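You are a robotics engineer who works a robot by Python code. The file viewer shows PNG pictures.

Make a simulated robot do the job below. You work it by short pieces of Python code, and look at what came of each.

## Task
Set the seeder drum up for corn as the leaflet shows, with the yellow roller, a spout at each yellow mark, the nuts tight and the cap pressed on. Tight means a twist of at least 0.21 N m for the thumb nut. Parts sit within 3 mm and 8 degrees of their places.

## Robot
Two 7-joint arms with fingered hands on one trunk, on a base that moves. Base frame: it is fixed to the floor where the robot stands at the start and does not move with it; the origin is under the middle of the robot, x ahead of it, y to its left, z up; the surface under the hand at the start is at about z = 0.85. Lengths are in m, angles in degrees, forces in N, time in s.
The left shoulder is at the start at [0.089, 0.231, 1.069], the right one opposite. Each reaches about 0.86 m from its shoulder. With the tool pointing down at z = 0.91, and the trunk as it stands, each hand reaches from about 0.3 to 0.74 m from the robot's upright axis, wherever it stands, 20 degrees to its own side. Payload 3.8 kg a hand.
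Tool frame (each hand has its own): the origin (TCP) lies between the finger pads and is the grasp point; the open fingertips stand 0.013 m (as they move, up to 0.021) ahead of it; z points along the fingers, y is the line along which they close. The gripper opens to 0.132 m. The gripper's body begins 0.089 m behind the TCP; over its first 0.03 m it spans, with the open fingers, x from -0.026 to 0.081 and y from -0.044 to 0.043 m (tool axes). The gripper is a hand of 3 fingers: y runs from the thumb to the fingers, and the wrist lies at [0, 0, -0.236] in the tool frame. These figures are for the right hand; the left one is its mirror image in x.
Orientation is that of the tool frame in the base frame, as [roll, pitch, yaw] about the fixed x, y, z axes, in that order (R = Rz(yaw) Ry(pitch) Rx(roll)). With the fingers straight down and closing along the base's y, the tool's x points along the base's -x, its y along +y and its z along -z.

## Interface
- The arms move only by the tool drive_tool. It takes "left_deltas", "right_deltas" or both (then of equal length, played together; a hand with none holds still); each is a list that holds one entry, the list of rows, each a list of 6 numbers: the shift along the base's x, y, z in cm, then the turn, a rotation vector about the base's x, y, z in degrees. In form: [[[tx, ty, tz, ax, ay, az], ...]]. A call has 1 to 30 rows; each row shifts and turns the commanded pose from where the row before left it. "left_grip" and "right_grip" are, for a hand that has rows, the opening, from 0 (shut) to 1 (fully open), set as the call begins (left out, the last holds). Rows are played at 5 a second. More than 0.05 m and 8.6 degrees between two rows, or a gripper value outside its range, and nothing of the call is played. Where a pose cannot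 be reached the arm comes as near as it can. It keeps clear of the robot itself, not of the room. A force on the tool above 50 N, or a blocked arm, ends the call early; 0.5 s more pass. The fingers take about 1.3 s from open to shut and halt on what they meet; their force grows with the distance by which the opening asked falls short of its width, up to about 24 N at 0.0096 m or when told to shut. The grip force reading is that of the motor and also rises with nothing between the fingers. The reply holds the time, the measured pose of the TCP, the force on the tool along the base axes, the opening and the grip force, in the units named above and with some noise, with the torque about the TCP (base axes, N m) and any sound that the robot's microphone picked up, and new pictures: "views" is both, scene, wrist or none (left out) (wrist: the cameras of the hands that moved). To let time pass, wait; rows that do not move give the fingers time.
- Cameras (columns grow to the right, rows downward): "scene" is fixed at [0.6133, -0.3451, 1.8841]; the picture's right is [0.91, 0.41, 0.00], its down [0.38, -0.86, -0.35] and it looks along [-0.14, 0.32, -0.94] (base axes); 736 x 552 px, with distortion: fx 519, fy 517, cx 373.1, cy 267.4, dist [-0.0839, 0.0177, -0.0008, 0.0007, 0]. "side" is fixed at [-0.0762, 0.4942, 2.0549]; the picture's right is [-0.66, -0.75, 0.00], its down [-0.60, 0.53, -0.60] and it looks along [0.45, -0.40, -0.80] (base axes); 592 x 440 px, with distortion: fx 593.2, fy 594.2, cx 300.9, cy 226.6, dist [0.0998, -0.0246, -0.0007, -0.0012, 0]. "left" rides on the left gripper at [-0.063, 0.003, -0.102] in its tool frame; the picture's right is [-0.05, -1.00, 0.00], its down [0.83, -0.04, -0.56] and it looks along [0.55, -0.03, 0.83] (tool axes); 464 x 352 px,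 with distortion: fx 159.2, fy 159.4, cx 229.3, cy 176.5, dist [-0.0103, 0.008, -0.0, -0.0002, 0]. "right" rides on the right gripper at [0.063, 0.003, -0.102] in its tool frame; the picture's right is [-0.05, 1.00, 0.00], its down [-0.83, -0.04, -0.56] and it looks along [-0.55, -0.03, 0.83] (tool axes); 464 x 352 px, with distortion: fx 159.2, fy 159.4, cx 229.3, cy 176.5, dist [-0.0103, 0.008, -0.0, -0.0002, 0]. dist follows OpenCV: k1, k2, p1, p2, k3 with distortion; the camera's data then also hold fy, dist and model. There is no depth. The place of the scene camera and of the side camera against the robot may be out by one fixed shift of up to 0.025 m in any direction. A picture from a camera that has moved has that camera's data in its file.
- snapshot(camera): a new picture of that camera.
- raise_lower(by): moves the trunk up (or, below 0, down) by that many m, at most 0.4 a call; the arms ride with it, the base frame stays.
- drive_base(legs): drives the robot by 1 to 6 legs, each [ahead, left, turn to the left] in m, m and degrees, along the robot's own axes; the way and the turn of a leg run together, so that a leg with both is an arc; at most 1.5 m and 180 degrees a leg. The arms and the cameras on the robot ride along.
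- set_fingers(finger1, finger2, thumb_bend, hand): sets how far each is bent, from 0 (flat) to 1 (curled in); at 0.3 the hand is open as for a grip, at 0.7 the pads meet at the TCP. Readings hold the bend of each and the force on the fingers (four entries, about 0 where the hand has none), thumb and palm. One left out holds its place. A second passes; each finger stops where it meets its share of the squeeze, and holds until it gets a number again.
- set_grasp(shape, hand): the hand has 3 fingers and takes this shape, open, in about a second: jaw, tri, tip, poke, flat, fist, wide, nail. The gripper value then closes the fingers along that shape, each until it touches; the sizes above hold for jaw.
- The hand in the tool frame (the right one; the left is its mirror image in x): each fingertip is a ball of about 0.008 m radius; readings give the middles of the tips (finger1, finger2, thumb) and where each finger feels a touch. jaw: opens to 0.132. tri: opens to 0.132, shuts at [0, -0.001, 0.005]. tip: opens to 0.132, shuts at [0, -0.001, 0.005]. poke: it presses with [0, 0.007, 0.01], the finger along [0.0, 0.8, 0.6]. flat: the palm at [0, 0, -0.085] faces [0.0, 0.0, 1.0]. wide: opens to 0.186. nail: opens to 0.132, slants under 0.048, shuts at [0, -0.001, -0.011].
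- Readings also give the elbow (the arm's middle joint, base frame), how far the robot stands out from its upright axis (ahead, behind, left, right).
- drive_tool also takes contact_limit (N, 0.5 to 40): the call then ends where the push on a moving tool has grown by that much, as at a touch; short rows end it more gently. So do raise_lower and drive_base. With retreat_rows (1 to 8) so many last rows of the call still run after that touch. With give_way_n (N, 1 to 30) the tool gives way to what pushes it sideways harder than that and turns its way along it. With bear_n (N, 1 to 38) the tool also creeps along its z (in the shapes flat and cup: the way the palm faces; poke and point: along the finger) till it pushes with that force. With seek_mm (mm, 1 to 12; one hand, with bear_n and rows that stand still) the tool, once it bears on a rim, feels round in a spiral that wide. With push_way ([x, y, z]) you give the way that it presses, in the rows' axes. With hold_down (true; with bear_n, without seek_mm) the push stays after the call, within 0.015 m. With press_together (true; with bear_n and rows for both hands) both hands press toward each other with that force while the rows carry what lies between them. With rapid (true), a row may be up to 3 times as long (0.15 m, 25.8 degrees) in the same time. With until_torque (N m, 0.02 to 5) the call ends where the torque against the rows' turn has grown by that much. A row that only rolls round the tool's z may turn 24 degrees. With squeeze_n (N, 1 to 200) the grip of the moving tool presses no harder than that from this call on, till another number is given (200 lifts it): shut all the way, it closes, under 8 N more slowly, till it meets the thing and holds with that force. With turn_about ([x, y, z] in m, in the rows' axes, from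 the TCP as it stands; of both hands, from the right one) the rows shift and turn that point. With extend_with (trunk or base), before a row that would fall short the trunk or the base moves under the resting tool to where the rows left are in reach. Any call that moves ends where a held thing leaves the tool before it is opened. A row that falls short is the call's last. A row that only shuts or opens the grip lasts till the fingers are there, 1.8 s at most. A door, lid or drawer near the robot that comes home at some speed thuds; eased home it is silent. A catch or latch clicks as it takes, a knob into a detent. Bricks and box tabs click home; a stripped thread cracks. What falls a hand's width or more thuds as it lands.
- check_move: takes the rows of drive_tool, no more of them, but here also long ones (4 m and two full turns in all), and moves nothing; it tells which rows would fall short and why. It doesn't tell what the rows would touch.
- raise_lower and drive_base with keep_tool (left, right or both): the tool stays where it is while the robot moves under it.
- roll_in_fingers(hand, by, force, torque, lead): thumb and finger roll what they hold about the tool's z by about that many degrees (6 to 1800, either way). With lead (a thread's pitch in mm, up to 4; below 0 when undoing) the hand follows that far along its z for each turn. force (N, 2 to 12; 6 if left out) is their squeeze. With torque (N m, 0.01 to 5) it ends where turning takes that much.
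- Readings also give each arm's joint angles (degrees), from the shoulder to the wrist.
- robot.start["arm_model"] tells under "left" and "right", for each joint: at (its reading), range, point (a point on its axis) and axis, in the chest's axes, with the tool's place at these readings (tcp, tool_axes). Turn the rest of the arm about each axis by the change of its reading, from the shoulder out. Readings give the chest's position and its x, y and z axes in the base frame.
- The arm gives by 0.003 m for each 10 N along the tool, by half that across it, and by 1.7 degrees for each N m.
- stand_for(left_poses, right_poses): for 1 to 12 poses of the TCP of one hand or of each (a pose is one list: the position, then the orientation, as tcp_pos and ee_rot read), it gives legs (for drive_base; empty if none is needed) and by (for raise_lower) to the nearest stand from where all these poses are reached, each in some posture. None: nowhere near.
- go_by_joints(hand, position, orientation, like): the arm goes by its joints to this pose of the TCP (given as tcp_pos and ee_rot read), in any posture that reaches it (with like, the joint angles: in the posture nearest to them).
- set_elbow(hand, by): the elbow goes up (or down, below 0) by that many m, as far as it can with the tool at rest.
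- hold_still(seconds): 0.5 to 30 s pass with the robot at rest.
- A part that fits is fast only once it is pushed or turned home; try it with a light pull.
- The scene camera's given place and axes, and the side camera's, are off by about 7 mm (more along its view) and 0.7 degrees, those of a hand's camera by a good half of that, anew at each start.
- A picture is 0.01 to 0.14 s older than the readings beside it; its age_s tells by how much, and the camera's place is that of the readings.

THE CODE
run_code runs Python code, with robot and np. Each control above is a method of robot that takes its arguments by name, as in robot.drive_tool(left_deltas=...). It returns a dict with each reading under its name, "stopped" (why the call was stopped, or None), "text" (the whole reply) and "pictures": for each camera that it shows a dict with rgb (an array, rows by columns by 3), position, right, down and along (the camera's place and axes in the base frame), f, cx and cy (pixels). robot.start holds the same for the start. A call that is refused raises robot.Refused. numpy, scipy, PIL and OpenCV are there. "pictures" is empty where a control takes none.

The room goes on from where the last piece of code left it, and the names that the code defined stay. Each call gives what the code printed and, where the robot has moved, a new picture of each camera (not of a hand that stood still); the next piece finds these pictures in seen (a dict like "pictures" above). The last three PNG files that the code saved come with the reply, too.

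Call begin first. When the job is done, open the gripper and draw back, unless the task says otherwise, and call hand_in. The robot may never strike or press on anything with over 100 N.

Request:
begin()

```text
The code runs in /workdir/runs/start0.
time_s: 0.0
left_tcp_pos: [0.3161, 0.1959, 1.1609]
left_ee_rot: [-179.9, -0.1, -180.0]
left_contact_force: [-0.3, -0.6, 0.1]
left_wrist_torque: [0.0, 0.02, 0.0]
left_width: 0.1318
left_grip_force: 0.1
left_shape: jaw
left_bend: [0.3, 0.3, 0.3]
left_finger forces: [0.0, 0.0, 0.1, 0.0, 0.0, 0.1]
left_fingertips: [[-0.0119, 0.0739, 0.0057], [0.0116, 0.0742, 0.0048], [0.0001, -0.0752, 0.0037]]
left_joint angles: [159.0, 80.5, -71.0, 110.7, -39.4, 115.2, -10.9]
left_elbow: [0.2497, 0.4464, 1.2486]
right_tcp_pos: [0.3568, -0.1093, 1.1114]
right_ee_rot: [179.9, 0.0, 179.8]
right_contact_force: [0.2, 0.8, 0.2]
right_wrist_torque: [-0.03, -0.01, -0.01]
right_width: 0.1319
right_grip_force: 0.0
right_shape: jaw
right_bend: [0.3, 0.3, 0.3]
right_finger forces: [0.0, 0.0, 0.0, 0.1, 0.0, 0.0]
right_fingertips: [[0.0124, 0.0741, 0.0052], [-0.0124, 0.0744, 0.0043], [0.0002, -0.0751, 0.0037]]
right_joint angles: [137.7, 60.9, -51.3, 109.2, 128.2, -115.2, 3.5]
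right_elbow: [0.3473, -0.3709, 1.2032]
trunk travel left (down, up): [-0.35, 0.132]
robot x, y, heading: [-0.0012, -0.003, 0.2]
stands out: [0.428, 0.28, 0.515, 0.442]
chest position: [0.0475, -0.0, 1.0487]
chest axes: [[0.874, 0.0, -0.4859], [0.0, 1.0, 0.0], [0.4859, 0.0, 0.874]]
at 0 s; pictures: scene, right, left, side
```

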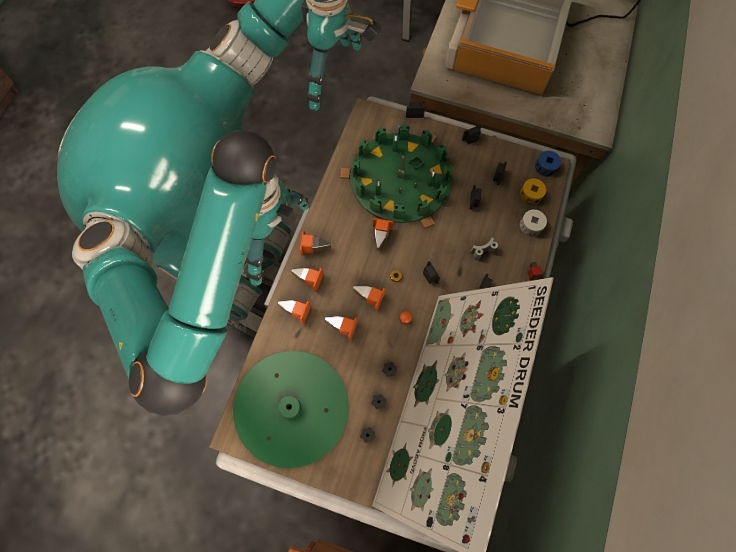

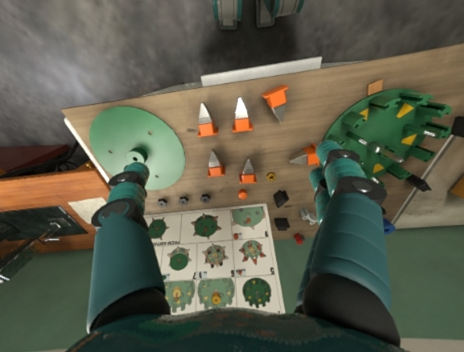

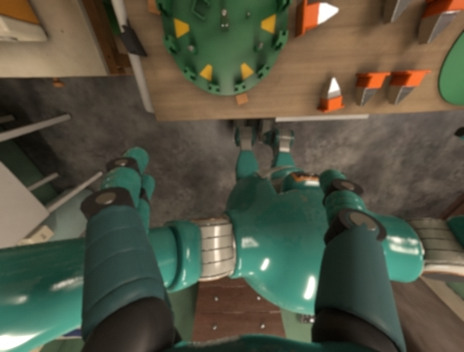

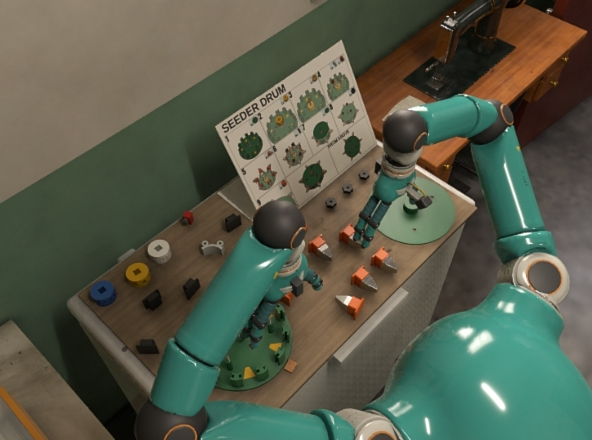

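```python
from PIL import Image
import cv2, os, time, json
print(os.getcwd())
S=robot.start
print(S.keys())
for k,p in S['pictures'].items():
    print(k,{a:b for a,b in p.items() if a!='rgb'})
print(S['arm_model'])
def save(img,name,box=None,s=1):
    im=Image.fromarray(np.asarray(img).astype(np.uint8))
    if box: im=im.crop(box)
    if s!=1: im=im.resize((int(im.width*s),int(im.height*s)),Image.BICUBIC)
    im.save(name)
sc=S['pictures']['scene']['rgb']
im=Image.fromarray(sc).crop((360,265,570,552)).resize((210*5,287*5),Image.BICUBIC).rotate(105,expand=True,resample=Image.BICUBIC)
im.save('a.png')
save(sc,'b.png',(260,90,580,350),4)
save(S['pictures']['side']['rgb'],'c.png',(200,30,400,230),5)
```

```text
/workdir/runs/start0
dict_keys(['stopped', 'text', 'time_s', 'left_tcp_pos', 'left_ee_rot', 'left_contact_force', 'left_wrist_torque', 'left_width', 'left_grip_force', 'left_shape', 'left_bend', 'left_finger forces', 'left_fingertips', 'left_joint angles', 'left_elbow', 'right_tcp_pos', 'right_ee_rot', 'right_contact_force', 'right_wrist_torque', 'right_width', 'right_grip_force', 'right_shape', 'right_bend', 'right_finger forces', 'right_fingertips', 'right_joint angles', 'right_elbow', 'trunk travel left (down, up)', 'robot x, y, heading', 'stands out', 'chest position', 'chest axes', 'pictures', 'arm_model'])
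scene {'position': array([ 0.6133, -0.3451,  1.8841]), 'right': array([0.9135, 0.4069, 0.    ]), 'down': array([ 0.3819, -0.8572, -0.3454]), 'along': array([-0.1406,  0.3155, -0.9384]), 'f': 519.0, 'cx': 373.1, 'cy': 267.4, 'fy': 517.0, 'dist': array([-0.0839,  0.0177, -0.0008,  0.0007,  0.    ]), 'model': 'radial', 'age_s': 0.035}
right {'position': array([ 0.2937, -0.1039,  1.2135]), 'right': array([0.0542, 0.9986, 0.0022]), 'down': array([ 0.8299, -0.0463,  0.5561]), 'along': array([ 0.5553, -0.0284, -0.8311]), 'f': 159.2, 'cx': 229.3, 'cy': 176.5, 'fy': 159.4, 'dist': array([-0.0103,  0.008 , -0.    , -0.0002,  0.    ]), 'model': 'radial', 'age_s': 0.022}
left {'position': array([0.3797, 0.1975, 1.2639]), 'right': array([ 5.130e-02, -9.987e-01,  1.000e-04]), 'down': array([-0.8306, -0.0425,  0.5551]), 'along': array([-0.5544, -0.0286, -0.8317]), 'f': 159.2, 'cx': 229.3, 'cy': 176.5, 'fy': 159.4, 'dist': array([-0.0103,  0.008 , -0.    , -0.0002,  0.    ]), 'model': 'radial', 'age_s': 0.036}
side {'position': array([-0.0762,  0.4942,  2.0549]), 'right': array([-0.6599, -0.7514,  0.    ]), 'down': array([-0.6   ,  0.5269, -0.602 ]), 'along': array([ 0.4523, -0.3973, -0.7985]), 'f': 593.2, 'cx': 300.9, 'cy': 226.6, 'fy': 594.2, 'dist': array([ 0.0998, -0.0246, -0.0007, -0.0012,  0.    ]), 'model': 'radial', 'age_s': 0.046}
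{'left': {'at': [159.01, 80.46, -71.04, 110.73, -39.36, 115.16, -10.9], 'range': [[-66.0, 170.0], [-23.0, 147.0], [-147.0, 147.0], [2.0, 144.0], [-164.0, 164.0], [-115.0, 115.0], [-172.0, 172.0]], 'point': [[0.02, 0.1739, 0.0], [0.0273, 0.2313, 0.0377], [0.0429, 0.3018, 0.102], [0.0792, 0.4464, 0.274], [0.0782, 0.3749, 0.3435], [0.0665, 0.1952, 0.4357], [0.0932, 0.1951, 0.3876]], 'axis': [[0.0, -0.9553, -0.2955], [-0.9336, -0.1059, 0.3422], [-0.1611, -0.7292, -0.6651], [0.9869, -0.1195, -0.1081], [0.0576, 0.8883, -0.4557], [0.8585, 0.1889, 0.4768], [-0.4858, 0.0013, 0.8741]], 'slides': [False, False, False, False, False, False, False], 'tcp': [0.1813, 0.1949, 0.2291], 'tool_axes': [[-0.8741, 0.0002, -0.4858], [0.0008, 1.0, -0.001], [0.4858, -0.0013, -0.8741]]}, 'right': {'at': [137.69, 60.85, -51.33, 109.18, 128.18, -115.16, 3.47], 'range': [[-66.0, 170.0], [-23.0, 147.0], [-147.0, 147.0], [2.0, 144.0], [-164.0, 164.0], [-115.0, 115.0], [-172.0, 172.0]], 'point': [[0.02, -0.1739, 0.0], [0.0337, -0.2324, 0.0339], [0.0808, -0.2809, 0.1031], [0.1878, -0.371, 0.2827], [0.1763, -0.2914, 0.3416], [0.1249, -0.1087, 0.4118], [0.1517, -0.1086, 0.3637]], 'axis': [[0.0, -0.9553, 0.2955], [0.7395, -0.1989, -0.643], [0.4869, -0.5015, 0.7151], [-0.8678, -0.3708, 0.3308], [-0.2537, 0.903, 0.3466], [0.8723, 0.0587, 0.4855], [0.4863, 0.0012, -0.8738]], 'slides': [False, False, False, False, False, False, False], 'tcp': [0.2398, -0.1084, 0.2053], 'tool_axes': [[-0.8738, 0.0018, -0.4863], [0.001, 1.0, 0.0019], [0.4863, 0.0012, -0.8738]]}}
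at 0 s; pictures: a.png, b.png, c.png
```

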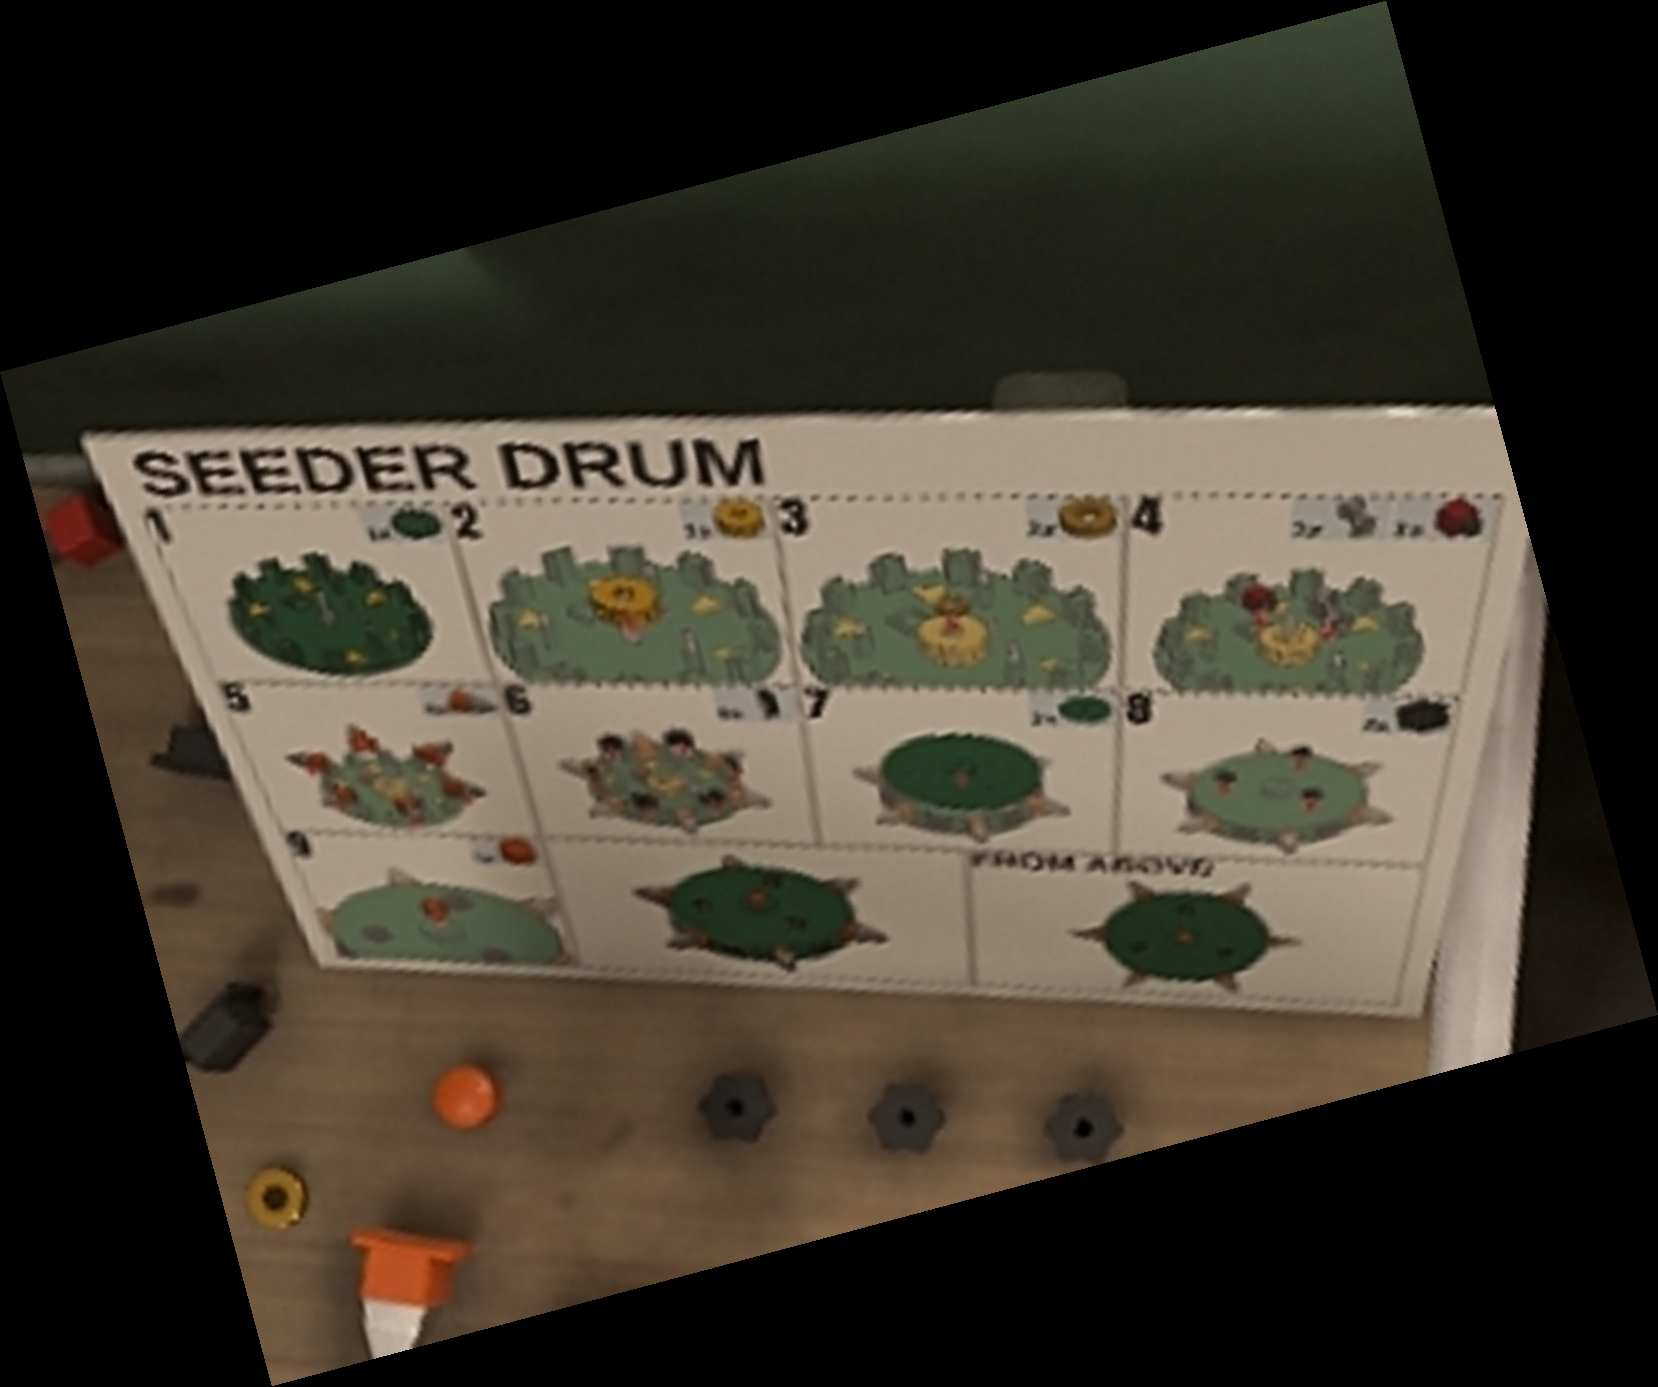

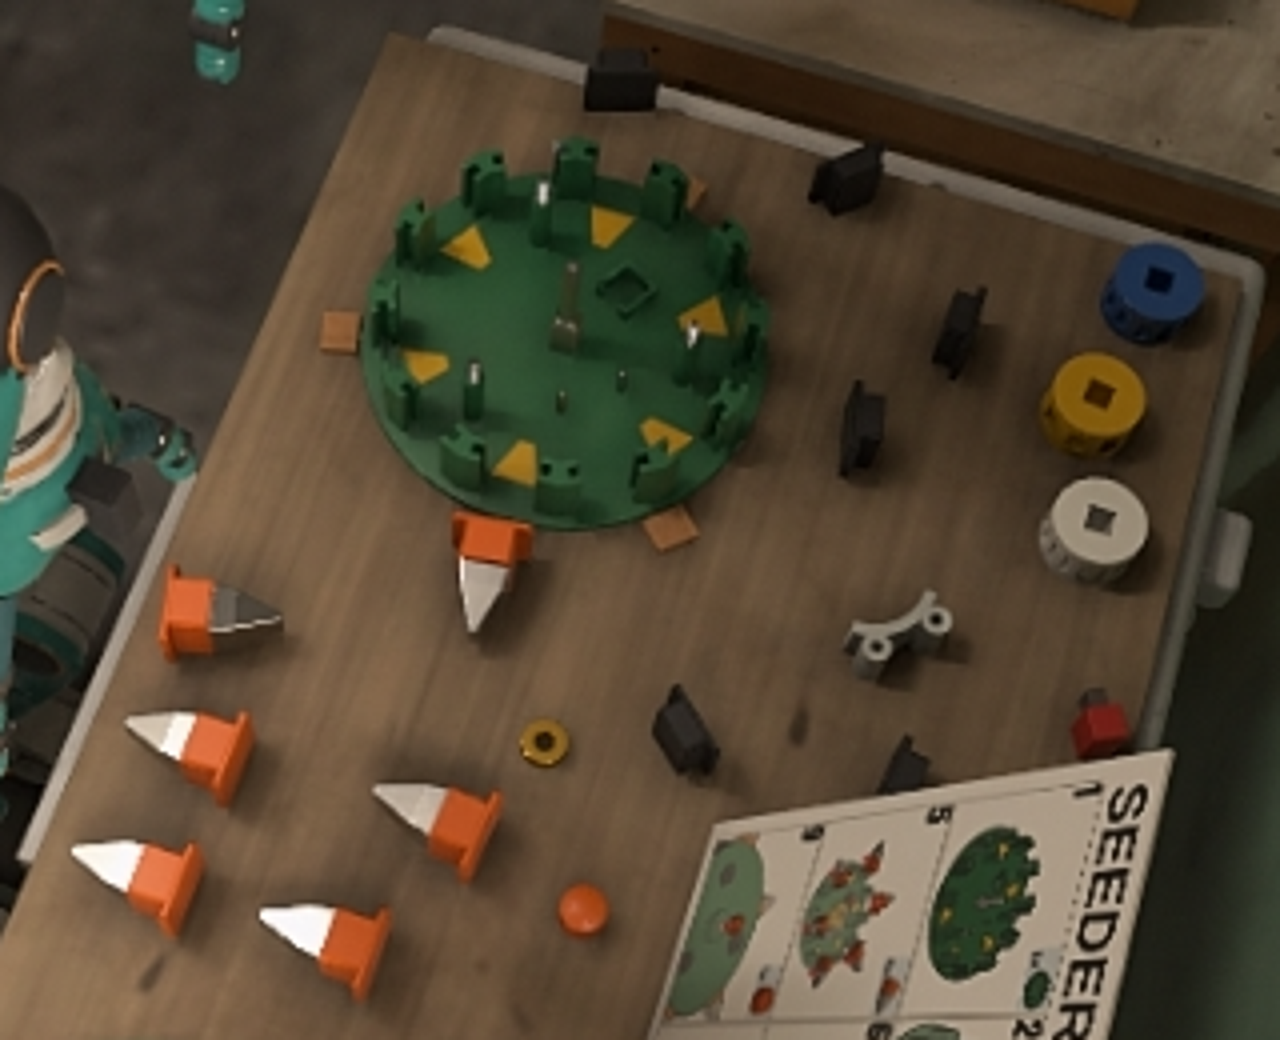

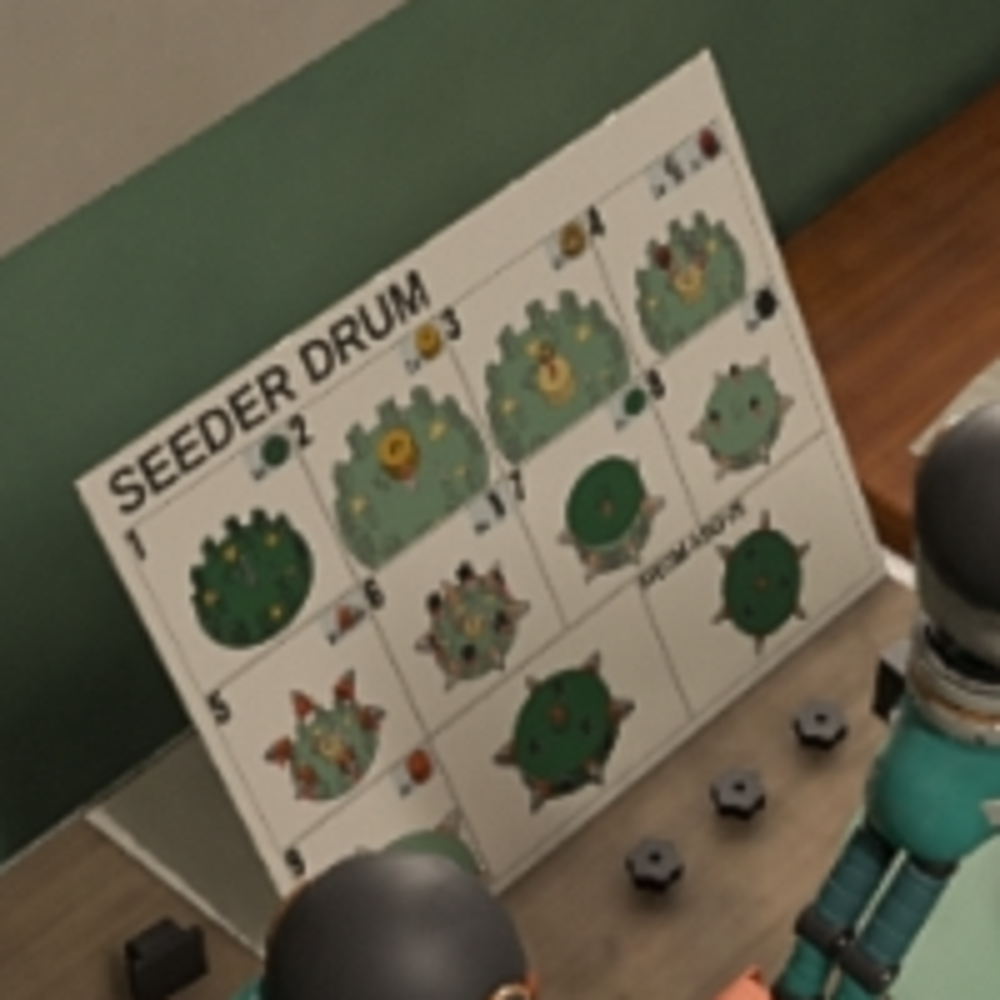

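```python
lib = r'''
import numpy as np, cv2, time, json, pickle
from PIL import Image, ImageDraw
from scipy.spatial.transform import Rotation as Rot
from scipy.optimize import least_squares
np.set_printoptions(precision=4, suppress=True, linewidth=160)
def save(img,name,box=None,s=1):
    im=Image.fromarray(np.clip(np.asarray(img),0,255).astype(np.uint8))
    if box: im=im.crop(box)
    if s!=1: im=im.resize((int(im.width*s),int(im.height*s)),Image.BICUBIC)
    im.save(name)
def Kof(p): return np.array([[p['f'],0,p['cx']],[0,p.get('fy',p['f']),p['cy']],[0,0,1.]])
def Rc(p):
    M=np.array([p['right'],p['down'],p['along']],float).T
    U,_,Vt=np.linalg.svd(M); return U@Vt
def proj(p,X):
    X=np.asarray(X,float); sh=X.shape[:-1]
    c=(X.reshape(-1,3)-p['position'])@Rc(p)
    z=np.maximum(c[:,2],1e-4)
    x=c[:,0]/z; y=c[:,1]/z
    k1,k2,p1,p2,k3=p['dist']; r2=x*x+y*y
    d=1+k1*r2+k2*r2**2+k3*r2**3
    xd=x*d+2*p1*x*y+p2*(r2+2*x*x); yd=y*d+p1*(r2+2*y*y)+2*p2*x*y
    return np.stack([p['f']*xd+p['cx'],p['fy']*yd+p['cy']],-1).reshape(sh+(2,))
def ray(p,uv):
    uv=np.asarray(uv,float); sh=uv.shape[:-1]
    n=cv2.undistortPointsIter(uv.reshape(-1,1,2),Kof(p),np.array(p['dist'],float),None,None,(3,50,1e-10)).reshape(-1,2)
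    d=np.c_[n,np.ones(len(n))]@Rc(p).T
    return (d/np.linalg.norm(d,axis=1,keepdims=True)).reshape(sh+(3,))
def onz(p,uv,z):
    d=ray(p,uv); t=(z-p['position'][2])/d[...,2]
    return p['position']+d*t[...,None]
def tri(obs):
    A=np.zeros((3,3));b=np.zeros(3)
    for p,uv in obs:
        d=ray(p,uv);M=np.eye(3)-np.outer(d,d);A+=M;b+=M@p['position']
    X=np.linalg.solve(A,b)
    return X,[float(np.linalg.norm(proj(p,X)-uv)) for p,uv in obs]
def warp(p,O,ex,ey,w,h,res):
    u=(np.arange(w)-(w-1)/2)*res; v=(np.arange(h)-(h-1)/2)*res
    X=np.asarray(O)+u[None,:,None]*np.asarray(ex)+v[:,None,None]*np.asarray(ey)
    uv=proj(p,X).astype(np.float32)
    return cv2.remap(np.ascontiguousarray(p['rgb']),uv[...,0],uv[...,1],cv2.INTER_CUBIC)
def eul(e): return Rot.from_euler('xyz',e,degrees=True).as_matrix()
def toeul(R): return Rot.from_matrix(R).as_euler('xyz',degrees=True)
def Rz(a): return Rot.from_euler('z',a,degrees=True).as_matrix()
def Ry(a): return Rot.from_euler('y',a,degrees=True).as_matrix()
def Rx(a): return Rot.from_euler('x',a,degrees=True).as_matrix()
R0=np.diag([-1.,1,-1])
def down(yaw=0): return Rz(yaw)@R0
'''
open('lib1.py','w').write(lib); exec(lib)
P=S['pictures']
sc=P['scene']
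pts={'drum':(401,175,.86),'yellow':(535,188,.88),'blue':(549,160,.88),'white':(535,220,.88),'brass':(396,275,.86),'cap':(405,317,.86),'guard':(485,248,.87),'brush':(535,272,.87),
'sp1':(383,225,.87),'sp2':(307,243,.87),'sp3':(314,279,.87),'sp4':(302,311,.87),'sp5':(376,297,.87),'sp6':(348,328,.87),
'b1':(415,111,.87),'b2':(472,135,.87),'b3':(500,173,.87),'b4':(475,197,.87),'b5':(431,273,.87),'b6':(486,283,.87),
'n1':(389,369,.865),'n2':(378,402,.865),'n3':(367,435,.865),'cover':(290,408,.855),'lf_bl':(439,296,.85),'lf_br':(373,505,.85),'tab1':(358,98,.85),'tab2':(211,446,.85),'tab3':(573,160,.85)}
for k,v in pts.items(): print(k,onz(sc,v[:2],v[2]))
sd=P['side']
print(tri([(sc,(535,188)),(sd,(137,271))]))
print(tri([(sc,(389,369)),(sd,(330.5,202))]))
print(tri([(sc,(552.5,277.5)),(sd,(215,126))]))
print(tri([(sc,(373,505)),(sd,(377,146))]))
```

```text
drum [0.4266 0.2286 0.86  ]
yellow [0.713 0.309 0.88 ]
blue [0.7206 0.3916 0.88  ]
white [0.7367 0.2338 0.88  ]
brass [0.5106 0.0032 0.86  ]
cap [ 0.563  -0.0729  0.86  ]
guard [0.6601 0.1325 0.87  ]
brush [0.7748 0.1241 0.87  ]
sp1 [0.4412 0.0935 0.87  ]
sp2 [ 0.3107 -0.0107  0.87  ]
sp3 [ 0.3602 -0.0773  0.87  ]
sp4 [ 0.3683 -0.149   0.87  ]
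sp5 [ 0.4931 -0.0607  0.87  ]
sp6 [ 0.4683 -0.143   0.87  ]
b1 [0.3909 0.3971 0.87  ]
b2 [0.5372 0.389  0.87  ]
b3 [0.6297 0.3194 0.87  ]
b4 [0.5988 0.2386 0.87  ]
b5 [0.5762 0.0334 0.87  ]
b6 [0.6886 0.0593 0.87  ]
n1 [ 0.5757 -0.1842  0.865 ]
n2 [ 0.5817 -0.2512  0.865 ]
n3 [ 0.5876 -0.316   0.865 ]
cover [ 0.4306 -0.3307  0.855 ]
lf_bl [0.6098 0.0002 0.85  ]
lf_br [ 0.649 -0.426  0.85 ]
tab1 [0.245 0.391 0.85 ]
tab2 [ 0.3236 -0.4584  0.85  ]
tab3 [0.7758 0.4376 0.85  ]
(array([0.7124, 0.287 , 0.919 ]), [2.067662431596677, 1.942759953952925])
(array([ 0.5807, -0.1875,  0.9045]), [2.4486948882199893, 1.8426900016940637])
(array([0.7618, 0.0013, 1.1482]), [3.2328493861439007, 2.2398550412845957])
(array([ 0.6491, -0.4212,  0.894 ]), [1.2095048471594771, 0.7888555997412389])
at 0 s; pictures: none, as the robot has not moved
```

```python
lib2 = r'''
ST={'r':robot.start}
LOG=[]
def upd(r):
    if 'right_tcp_pos' in r: ST['r']=r
    return r
def pos(h): return np.array(ST['r'][h+'_tcp_pos'],float)
def rot(h): return eul(ST['r'][h+'_ee_rot'])
def st(h,r=None,full=False):
    r=r or ST['r']
    R=eul(r[h+'_ee_rot'])
    yaw=np.degrees(np.arctan2(-R[0,1],R[1,1]))
    print(h[0].upper(),'t%.0f'%r['time_s'],'p',np.array(r[h+'_tcp_pos']),'yaw %.1f'%yaw,'z',R[:,2].round(3),'F',r[h+'_contact_force'],'T',r[h+'_wrist_torque'],'w',r[h+'_width'],'g',r[h+'_grip_force'],('STOP: '+str(r['stopped'])) if r['stopped'] else '')
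    if full: print('   j',r[h+'_joint angles'],'el',r[h+'_elbow'],'tips',r[h+'_fingertips'],'ff',r[h+'_finger forces'],'bend',r[h+'_bend'])
    for ln in r['text'].split('\n'):
        k=ln.split(':')[0]
        if k.startswith('left_') or k.startswith('right_') or k in('time_s','trunk travel left (down, up)','robot x, y, heading','stands out','chest position','chest axes') or ln.startswith('at '): continue
        if ln.strip(): print('   >>',ln)
def rows_to(p0,Ra,p1,Rb,step=0.03,astep=8.0,nmin=1):
    d=np.asarray(p1,float)-p0
    rv=Rot.from_matrix(Rb@Ra.T).as_rotvec(degrees=True)
    n=int(max(nmin,np.ceil(np.linalg.norm(d)/step),np.ceil(np.linalg.norm(rv)/astep)))
    return [list(map(float,np.r_[d*100/n,rv/n])) for _ in range(n)]
def drive(h,rows,grip=None,**kw):
    a={h+'_deltas':[[list(map(float,x)) for x in rows]]}
    if grip is not None: a[h+'_grip']=float(grip)
    a.update(kw)
    return upd(robot.drive_tool(**a))
Z6=[0.]*6
def goto(h,p=None,R=None,step=0.03,astep=8.0,grip=None,quiet=False,**kw):
    p=pos(h) if p is None else np.asarray(p,float); R=rot(h) if R is None else R
    rows=rows_to(pos(h),rot(h),p,R,step,astep)
    for i in range(0,len(rows),30):
        r=drive(h,rows[i:i+30],grip,**kw)
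        if r['stopped']: break
    if not quiet: st(h,r)
    return r
def chk(h,wps):
    p0,Ra=pos(h),rot(h); rows=[]
    for p,R in wps:
        rows+=rows_to(p0,Ra,p,R,9,170); p0=np.asarray(p,float);Ra=R
    r=robot.check_move(**{h+'_deltas':[rows]})
    print(r['text']); return r
PICS={}
def snap(cam,name=None,n=1):
    ims=[]
    for i in range(n):
        r=robot.snapshot(camera=cam); p=dict(r['pictures'][cam]); ims.append(p['rgb'].astype(np.float32))
    p['rgb']=np.clip(np.mean(ims,0)+.5,0,255).astype(np.uint8)
    if cam in('left','right'):
        p['tcp']=pos(cam); p['R']=rot(cam); p['tips']=np.array(ST['r'][cam+'_fingertips'])
    p['cam']=cam
    if name: PICS[name]=p
    return p
'''
open('lib2.py','w').write(lib2); exec(lib2)
Rl=Rz(5)@Ry(-27)@R0
print(Rl)
chk('right',[((0.60,-0.22,1.07),Rl)])
r=robot.snapshot(camera='right'); print(r.keys(), r['text'])
```

```text
[[-0.8876 -0.0872  0.4523]
 [-0.0777  0.9962  0.0396]
 [-0.454   0.     -0.891 ]]
every row is in reach
right fingertips at the last pose, as now bent (base frame): [[0.584, -0.146, 1.061], [0.606, -0.144, 1.071], [0.608, -0.294, 1.067]]
dict_keys(['stopped', 'text', 'taken', 'pictures']) taken
at 0 s; pictures: scene, side
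```

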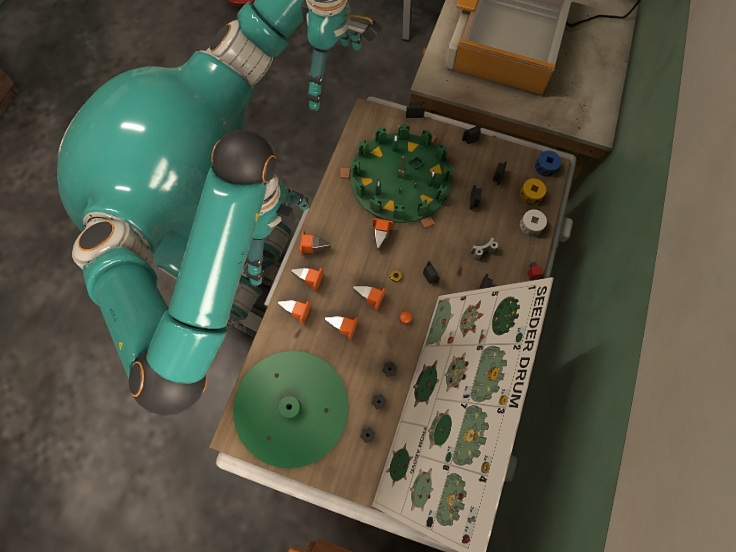

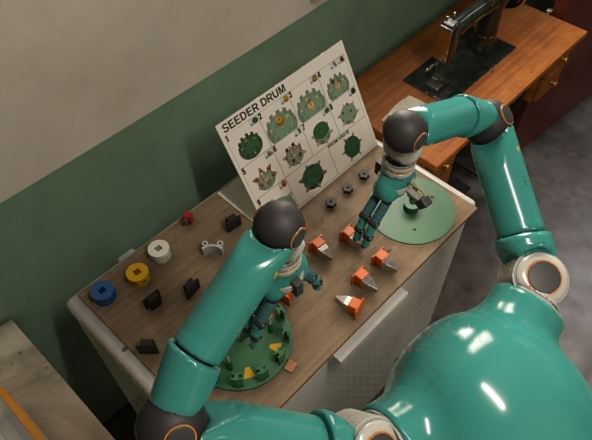

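```python
r=goto('right',(0.60,-0.22,1.07),Rl); print(r['text'])
p=snap('right','L1',3); save(p['rgb'],'a.png',s=3)
```

```text
R t2 p [ 0.5998 -0.2181  1.0724] yaw 5.2 z [ 0.451  0.038 -0.892] F [0.2, -0.7, -0.1] T [0.03, 0.0, -0.02] w 0.1319 g 0.1 
   >> right joints allow a turn about the tool's z of: [210.0, -120.0]
time_s: 2.5
left_tcp_pos: [0.3158, 0.1959, 1.1609]
left_ee_rot: [-179.9, -0.1, -180.0]
left_contact_force: [-0.7, 0.4, -1.2]
left_wrist_torque: [-0.02, 0.0, 0.01]
left_width: 0.1318
left_grip_force: 0.0
left_shape: jaw
left_bend: [0.3, 0.3, 0.3]
left_finger forces: [0.0, 0.0, 0.0, 0.0, 0.0, 0.0]
left_fingertips: [[-0.0119, 0.0739, 0.0057], [0.0116, 0.0742, 0.0048], [0.0001, -0.0752, 0.0037]]
left_joint angles: [158.8, 80.6, -71.1, 111.0, -39.5, 115.0, -11.0]
left_elbow: [0.2494, 0.4463, 1.2501]
right_tcp_pos: [0.5998, -0.2181, 1.0724]
right_ee_rot: [-179.8, 26.9, -174.7]
right_contact_force: [0.2, -0.7, -0.1]
right_wrist_torque: [0.03, 0.0, -0.02]
right_width: 0.1319
right_grip_force: 0.1
right_shape: jaw
right_bend: [0.3, 0.3, 0.3]
right_finger forces: [0.0, 0.0, 0.0, 0.0, 0.0, 0.1]
right_fingertips: [[0.0124, 0.0741, 0.0052], [-0.0124, 0.0744, 0.0043], [0.0002, -0.0751, 0.0037]]
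right_joint angles: [132.2, 75.7, -70.2, 96.6, 92.2, -90.4, -43.4]
right_elbow: [0.3121, -0.4413, 1.1782]
right joints allow a turn about the tool's z of: [210.0, -120.0]
trunk travel left (down, up): [-0.35, 0.132]
robot x, y, heading: [-0.0012, -0.003, 0.2]
stands out: [0.621, 0.28, 0.515, 0.509]
chest position: [0.0468, -0.0001, 1.0494]
chest axes: [[0.875, 0.0, -0.484], [0.0, 1.0, 0.0], [0.484, 0.0, 0.875]]
at 2 s; pictures: scene, right, side, a.png
```

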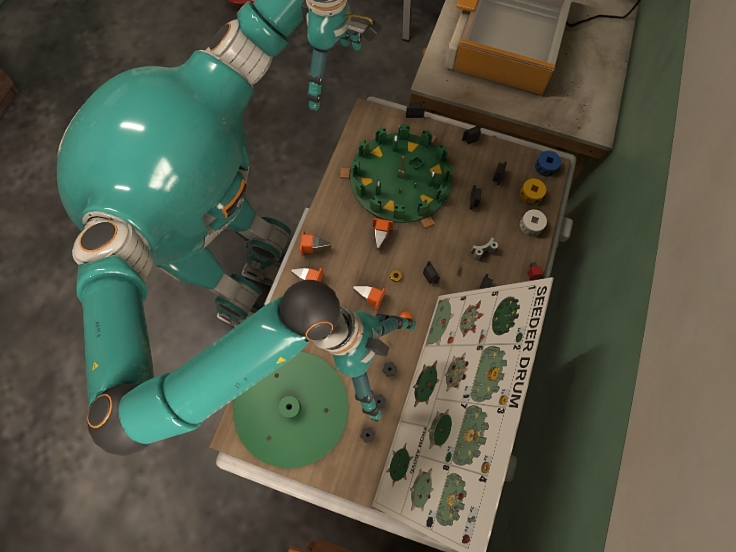

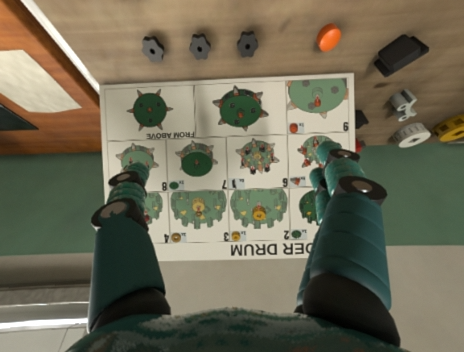

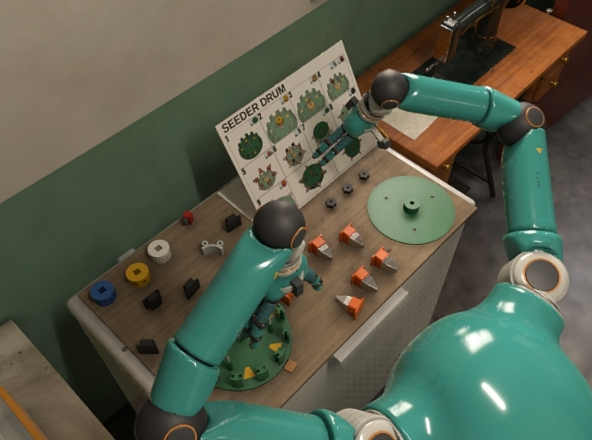

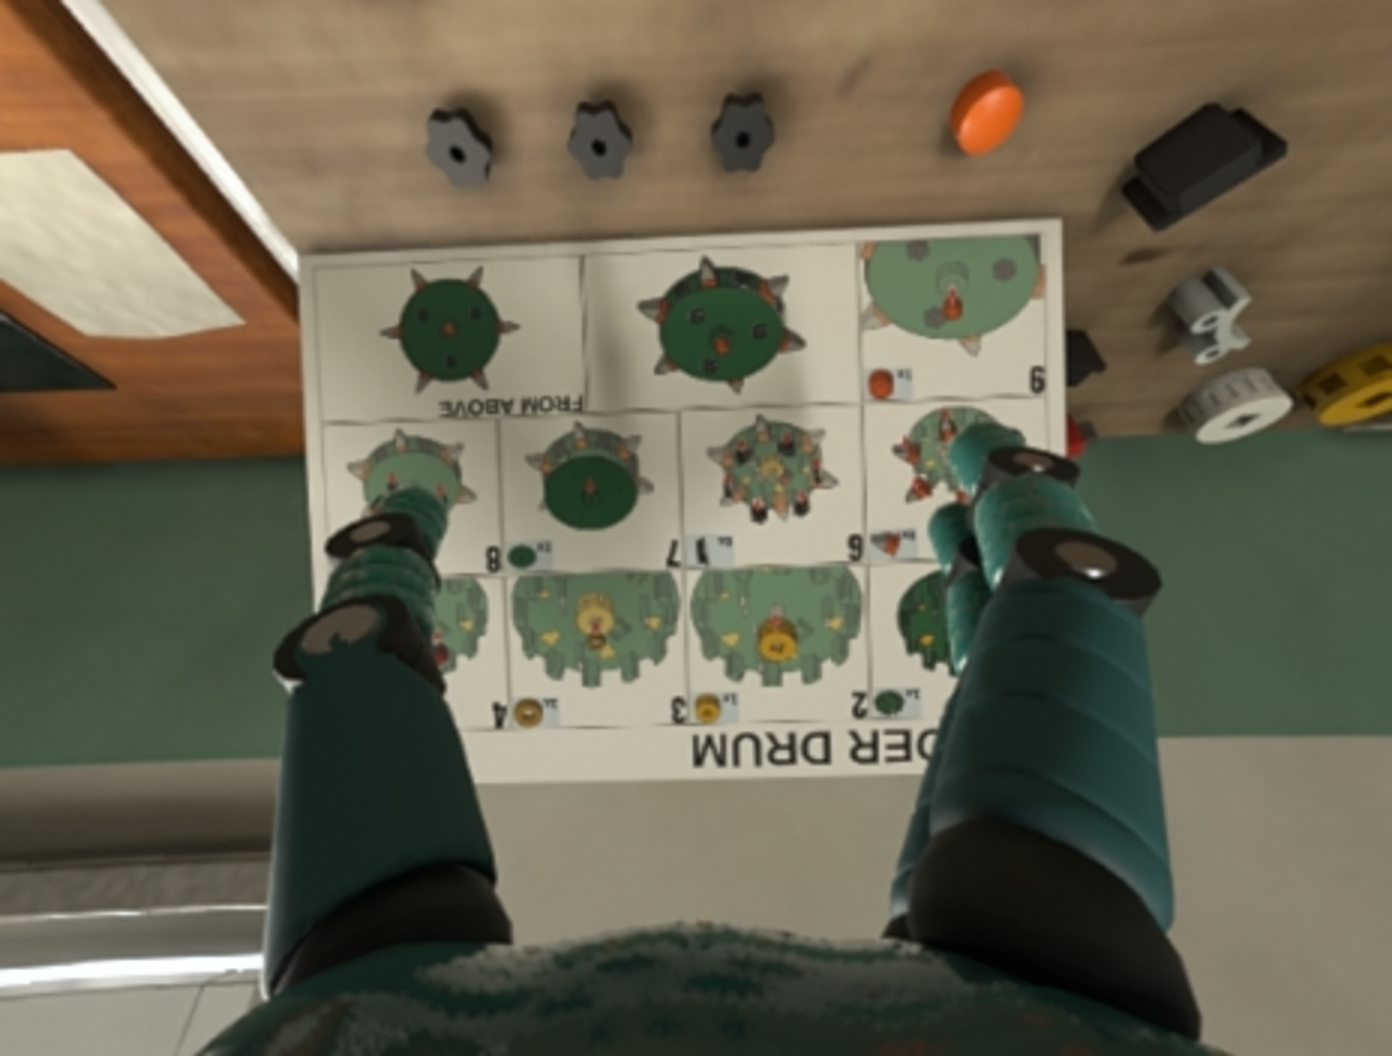

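```python
p=PICS['L1']
BL,e=tri([(p,(353.3,72.7)),(sc,(439,296))]);print(BL,e)
BR,e=tri([(p,(99.7,84.3)),(sc,(373,505)),(sd,(377,146))]);print(BR,e)
print(tri([(p,(247.3,46)),(sc,(389,369)),(sd,(330.5,202))]))
print(tri([(p,(232,243)),(sc,(518,408.5)),(sd,(285.5,90))]))
TL=np.array([0.7618, 0.0013, 1.1482])
ex=(BR-BL)/np.linalg.norm(BR-BL); up=TL-BL; up-=ex*(up@ex); print(np.linalg.norm(up),np.linalg.norm(BR-BL)); up/=np.linalg.norm(up); nrm=np.cross(ex,up); print(ex,up,nrm)
print('tcp dist',(pos('right')-BL)@nrm)
```

```text
[ 0.6159 -0.0196  0.8878] [8.584229841472714, 4.525407072257879]
[ 0.6511 -0.42    0.8869] [5.514076561050013, 2.6235296356528224, 1.7604917596608238]
(array([ 0.5831, -0.1897,  0.904 ]), [5.161068828823339, 3.192591077584695, 1.9022606854883322])
(array([ 0.7819, -0.2065,  1.1097]), [5.391310701178429, 4.430031577001004, 4.374544373381579])
0.2991301428247679 0.40195621538183796
[ 0.0878 -0.9961 -0.0022] [0.4904 0.0412 0.8705] [-0.8671 -0.0775  0.4921]
tcp dist 0.12016928059742794
at 2 s; pictures: none, as the robot has not moved
```

```python
def LP(a,b,d): return BL+ex*a+up*b+nrm*d
outs=[]
for nm,a,b in [('L4',0.345,0.215),('L23',0.2,0.215),('L56',0.10,0.135)]:
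    r=goto('right',LP(a,b,0.055),Rl,contact_limit=6) if False else goto('right',LP(a,b,0.055),Rl,step=0.02)
    p=snap('right',nm,4)
for nm,f in zip(['L4','L23','L56'],'abc'):
    save(PICS[nm]['rgb'][::-1,::-1],f+'.png',(130,90,340,280),6)
```

```text
R t5 p [ 0.7021 -0.3591  1.1004] yaw 4.8 z [ 0.455  0.043 -0.889] F [-0.5, -0.2, -0.8] T [-0.02, 0.0, 0.0] w 0.1319 g 0.0 
   >> right joints allow a turn about the tool's z of: [250.0, -90.0]
R t7 p [ 0.6943 -0.2161  1.0999] yaw 4.8 z [ 0.449  0.038 -0.893] F [-0.4, 0.0, -0.8] T [0.0, 0.02, 0.0] w 0.1319 g 0.0 
   >> right joints allow a turn about the tool's z of: [230.0, -110.0]
R t8 p [ 0.6417 -0.116   1.0322] yaw 5.2 z [ 0.453  0.037 -0.891] F [0.8, -0.3, -0.3] T [-0.01, 0.0, -0.06] w 0.1319 g 0.0 
   >> right joints allow a turn about the tool's z of: [210.0, -130.0]
at 8 s; pictures: scene, right, side, a.png, b.png, c.png
```

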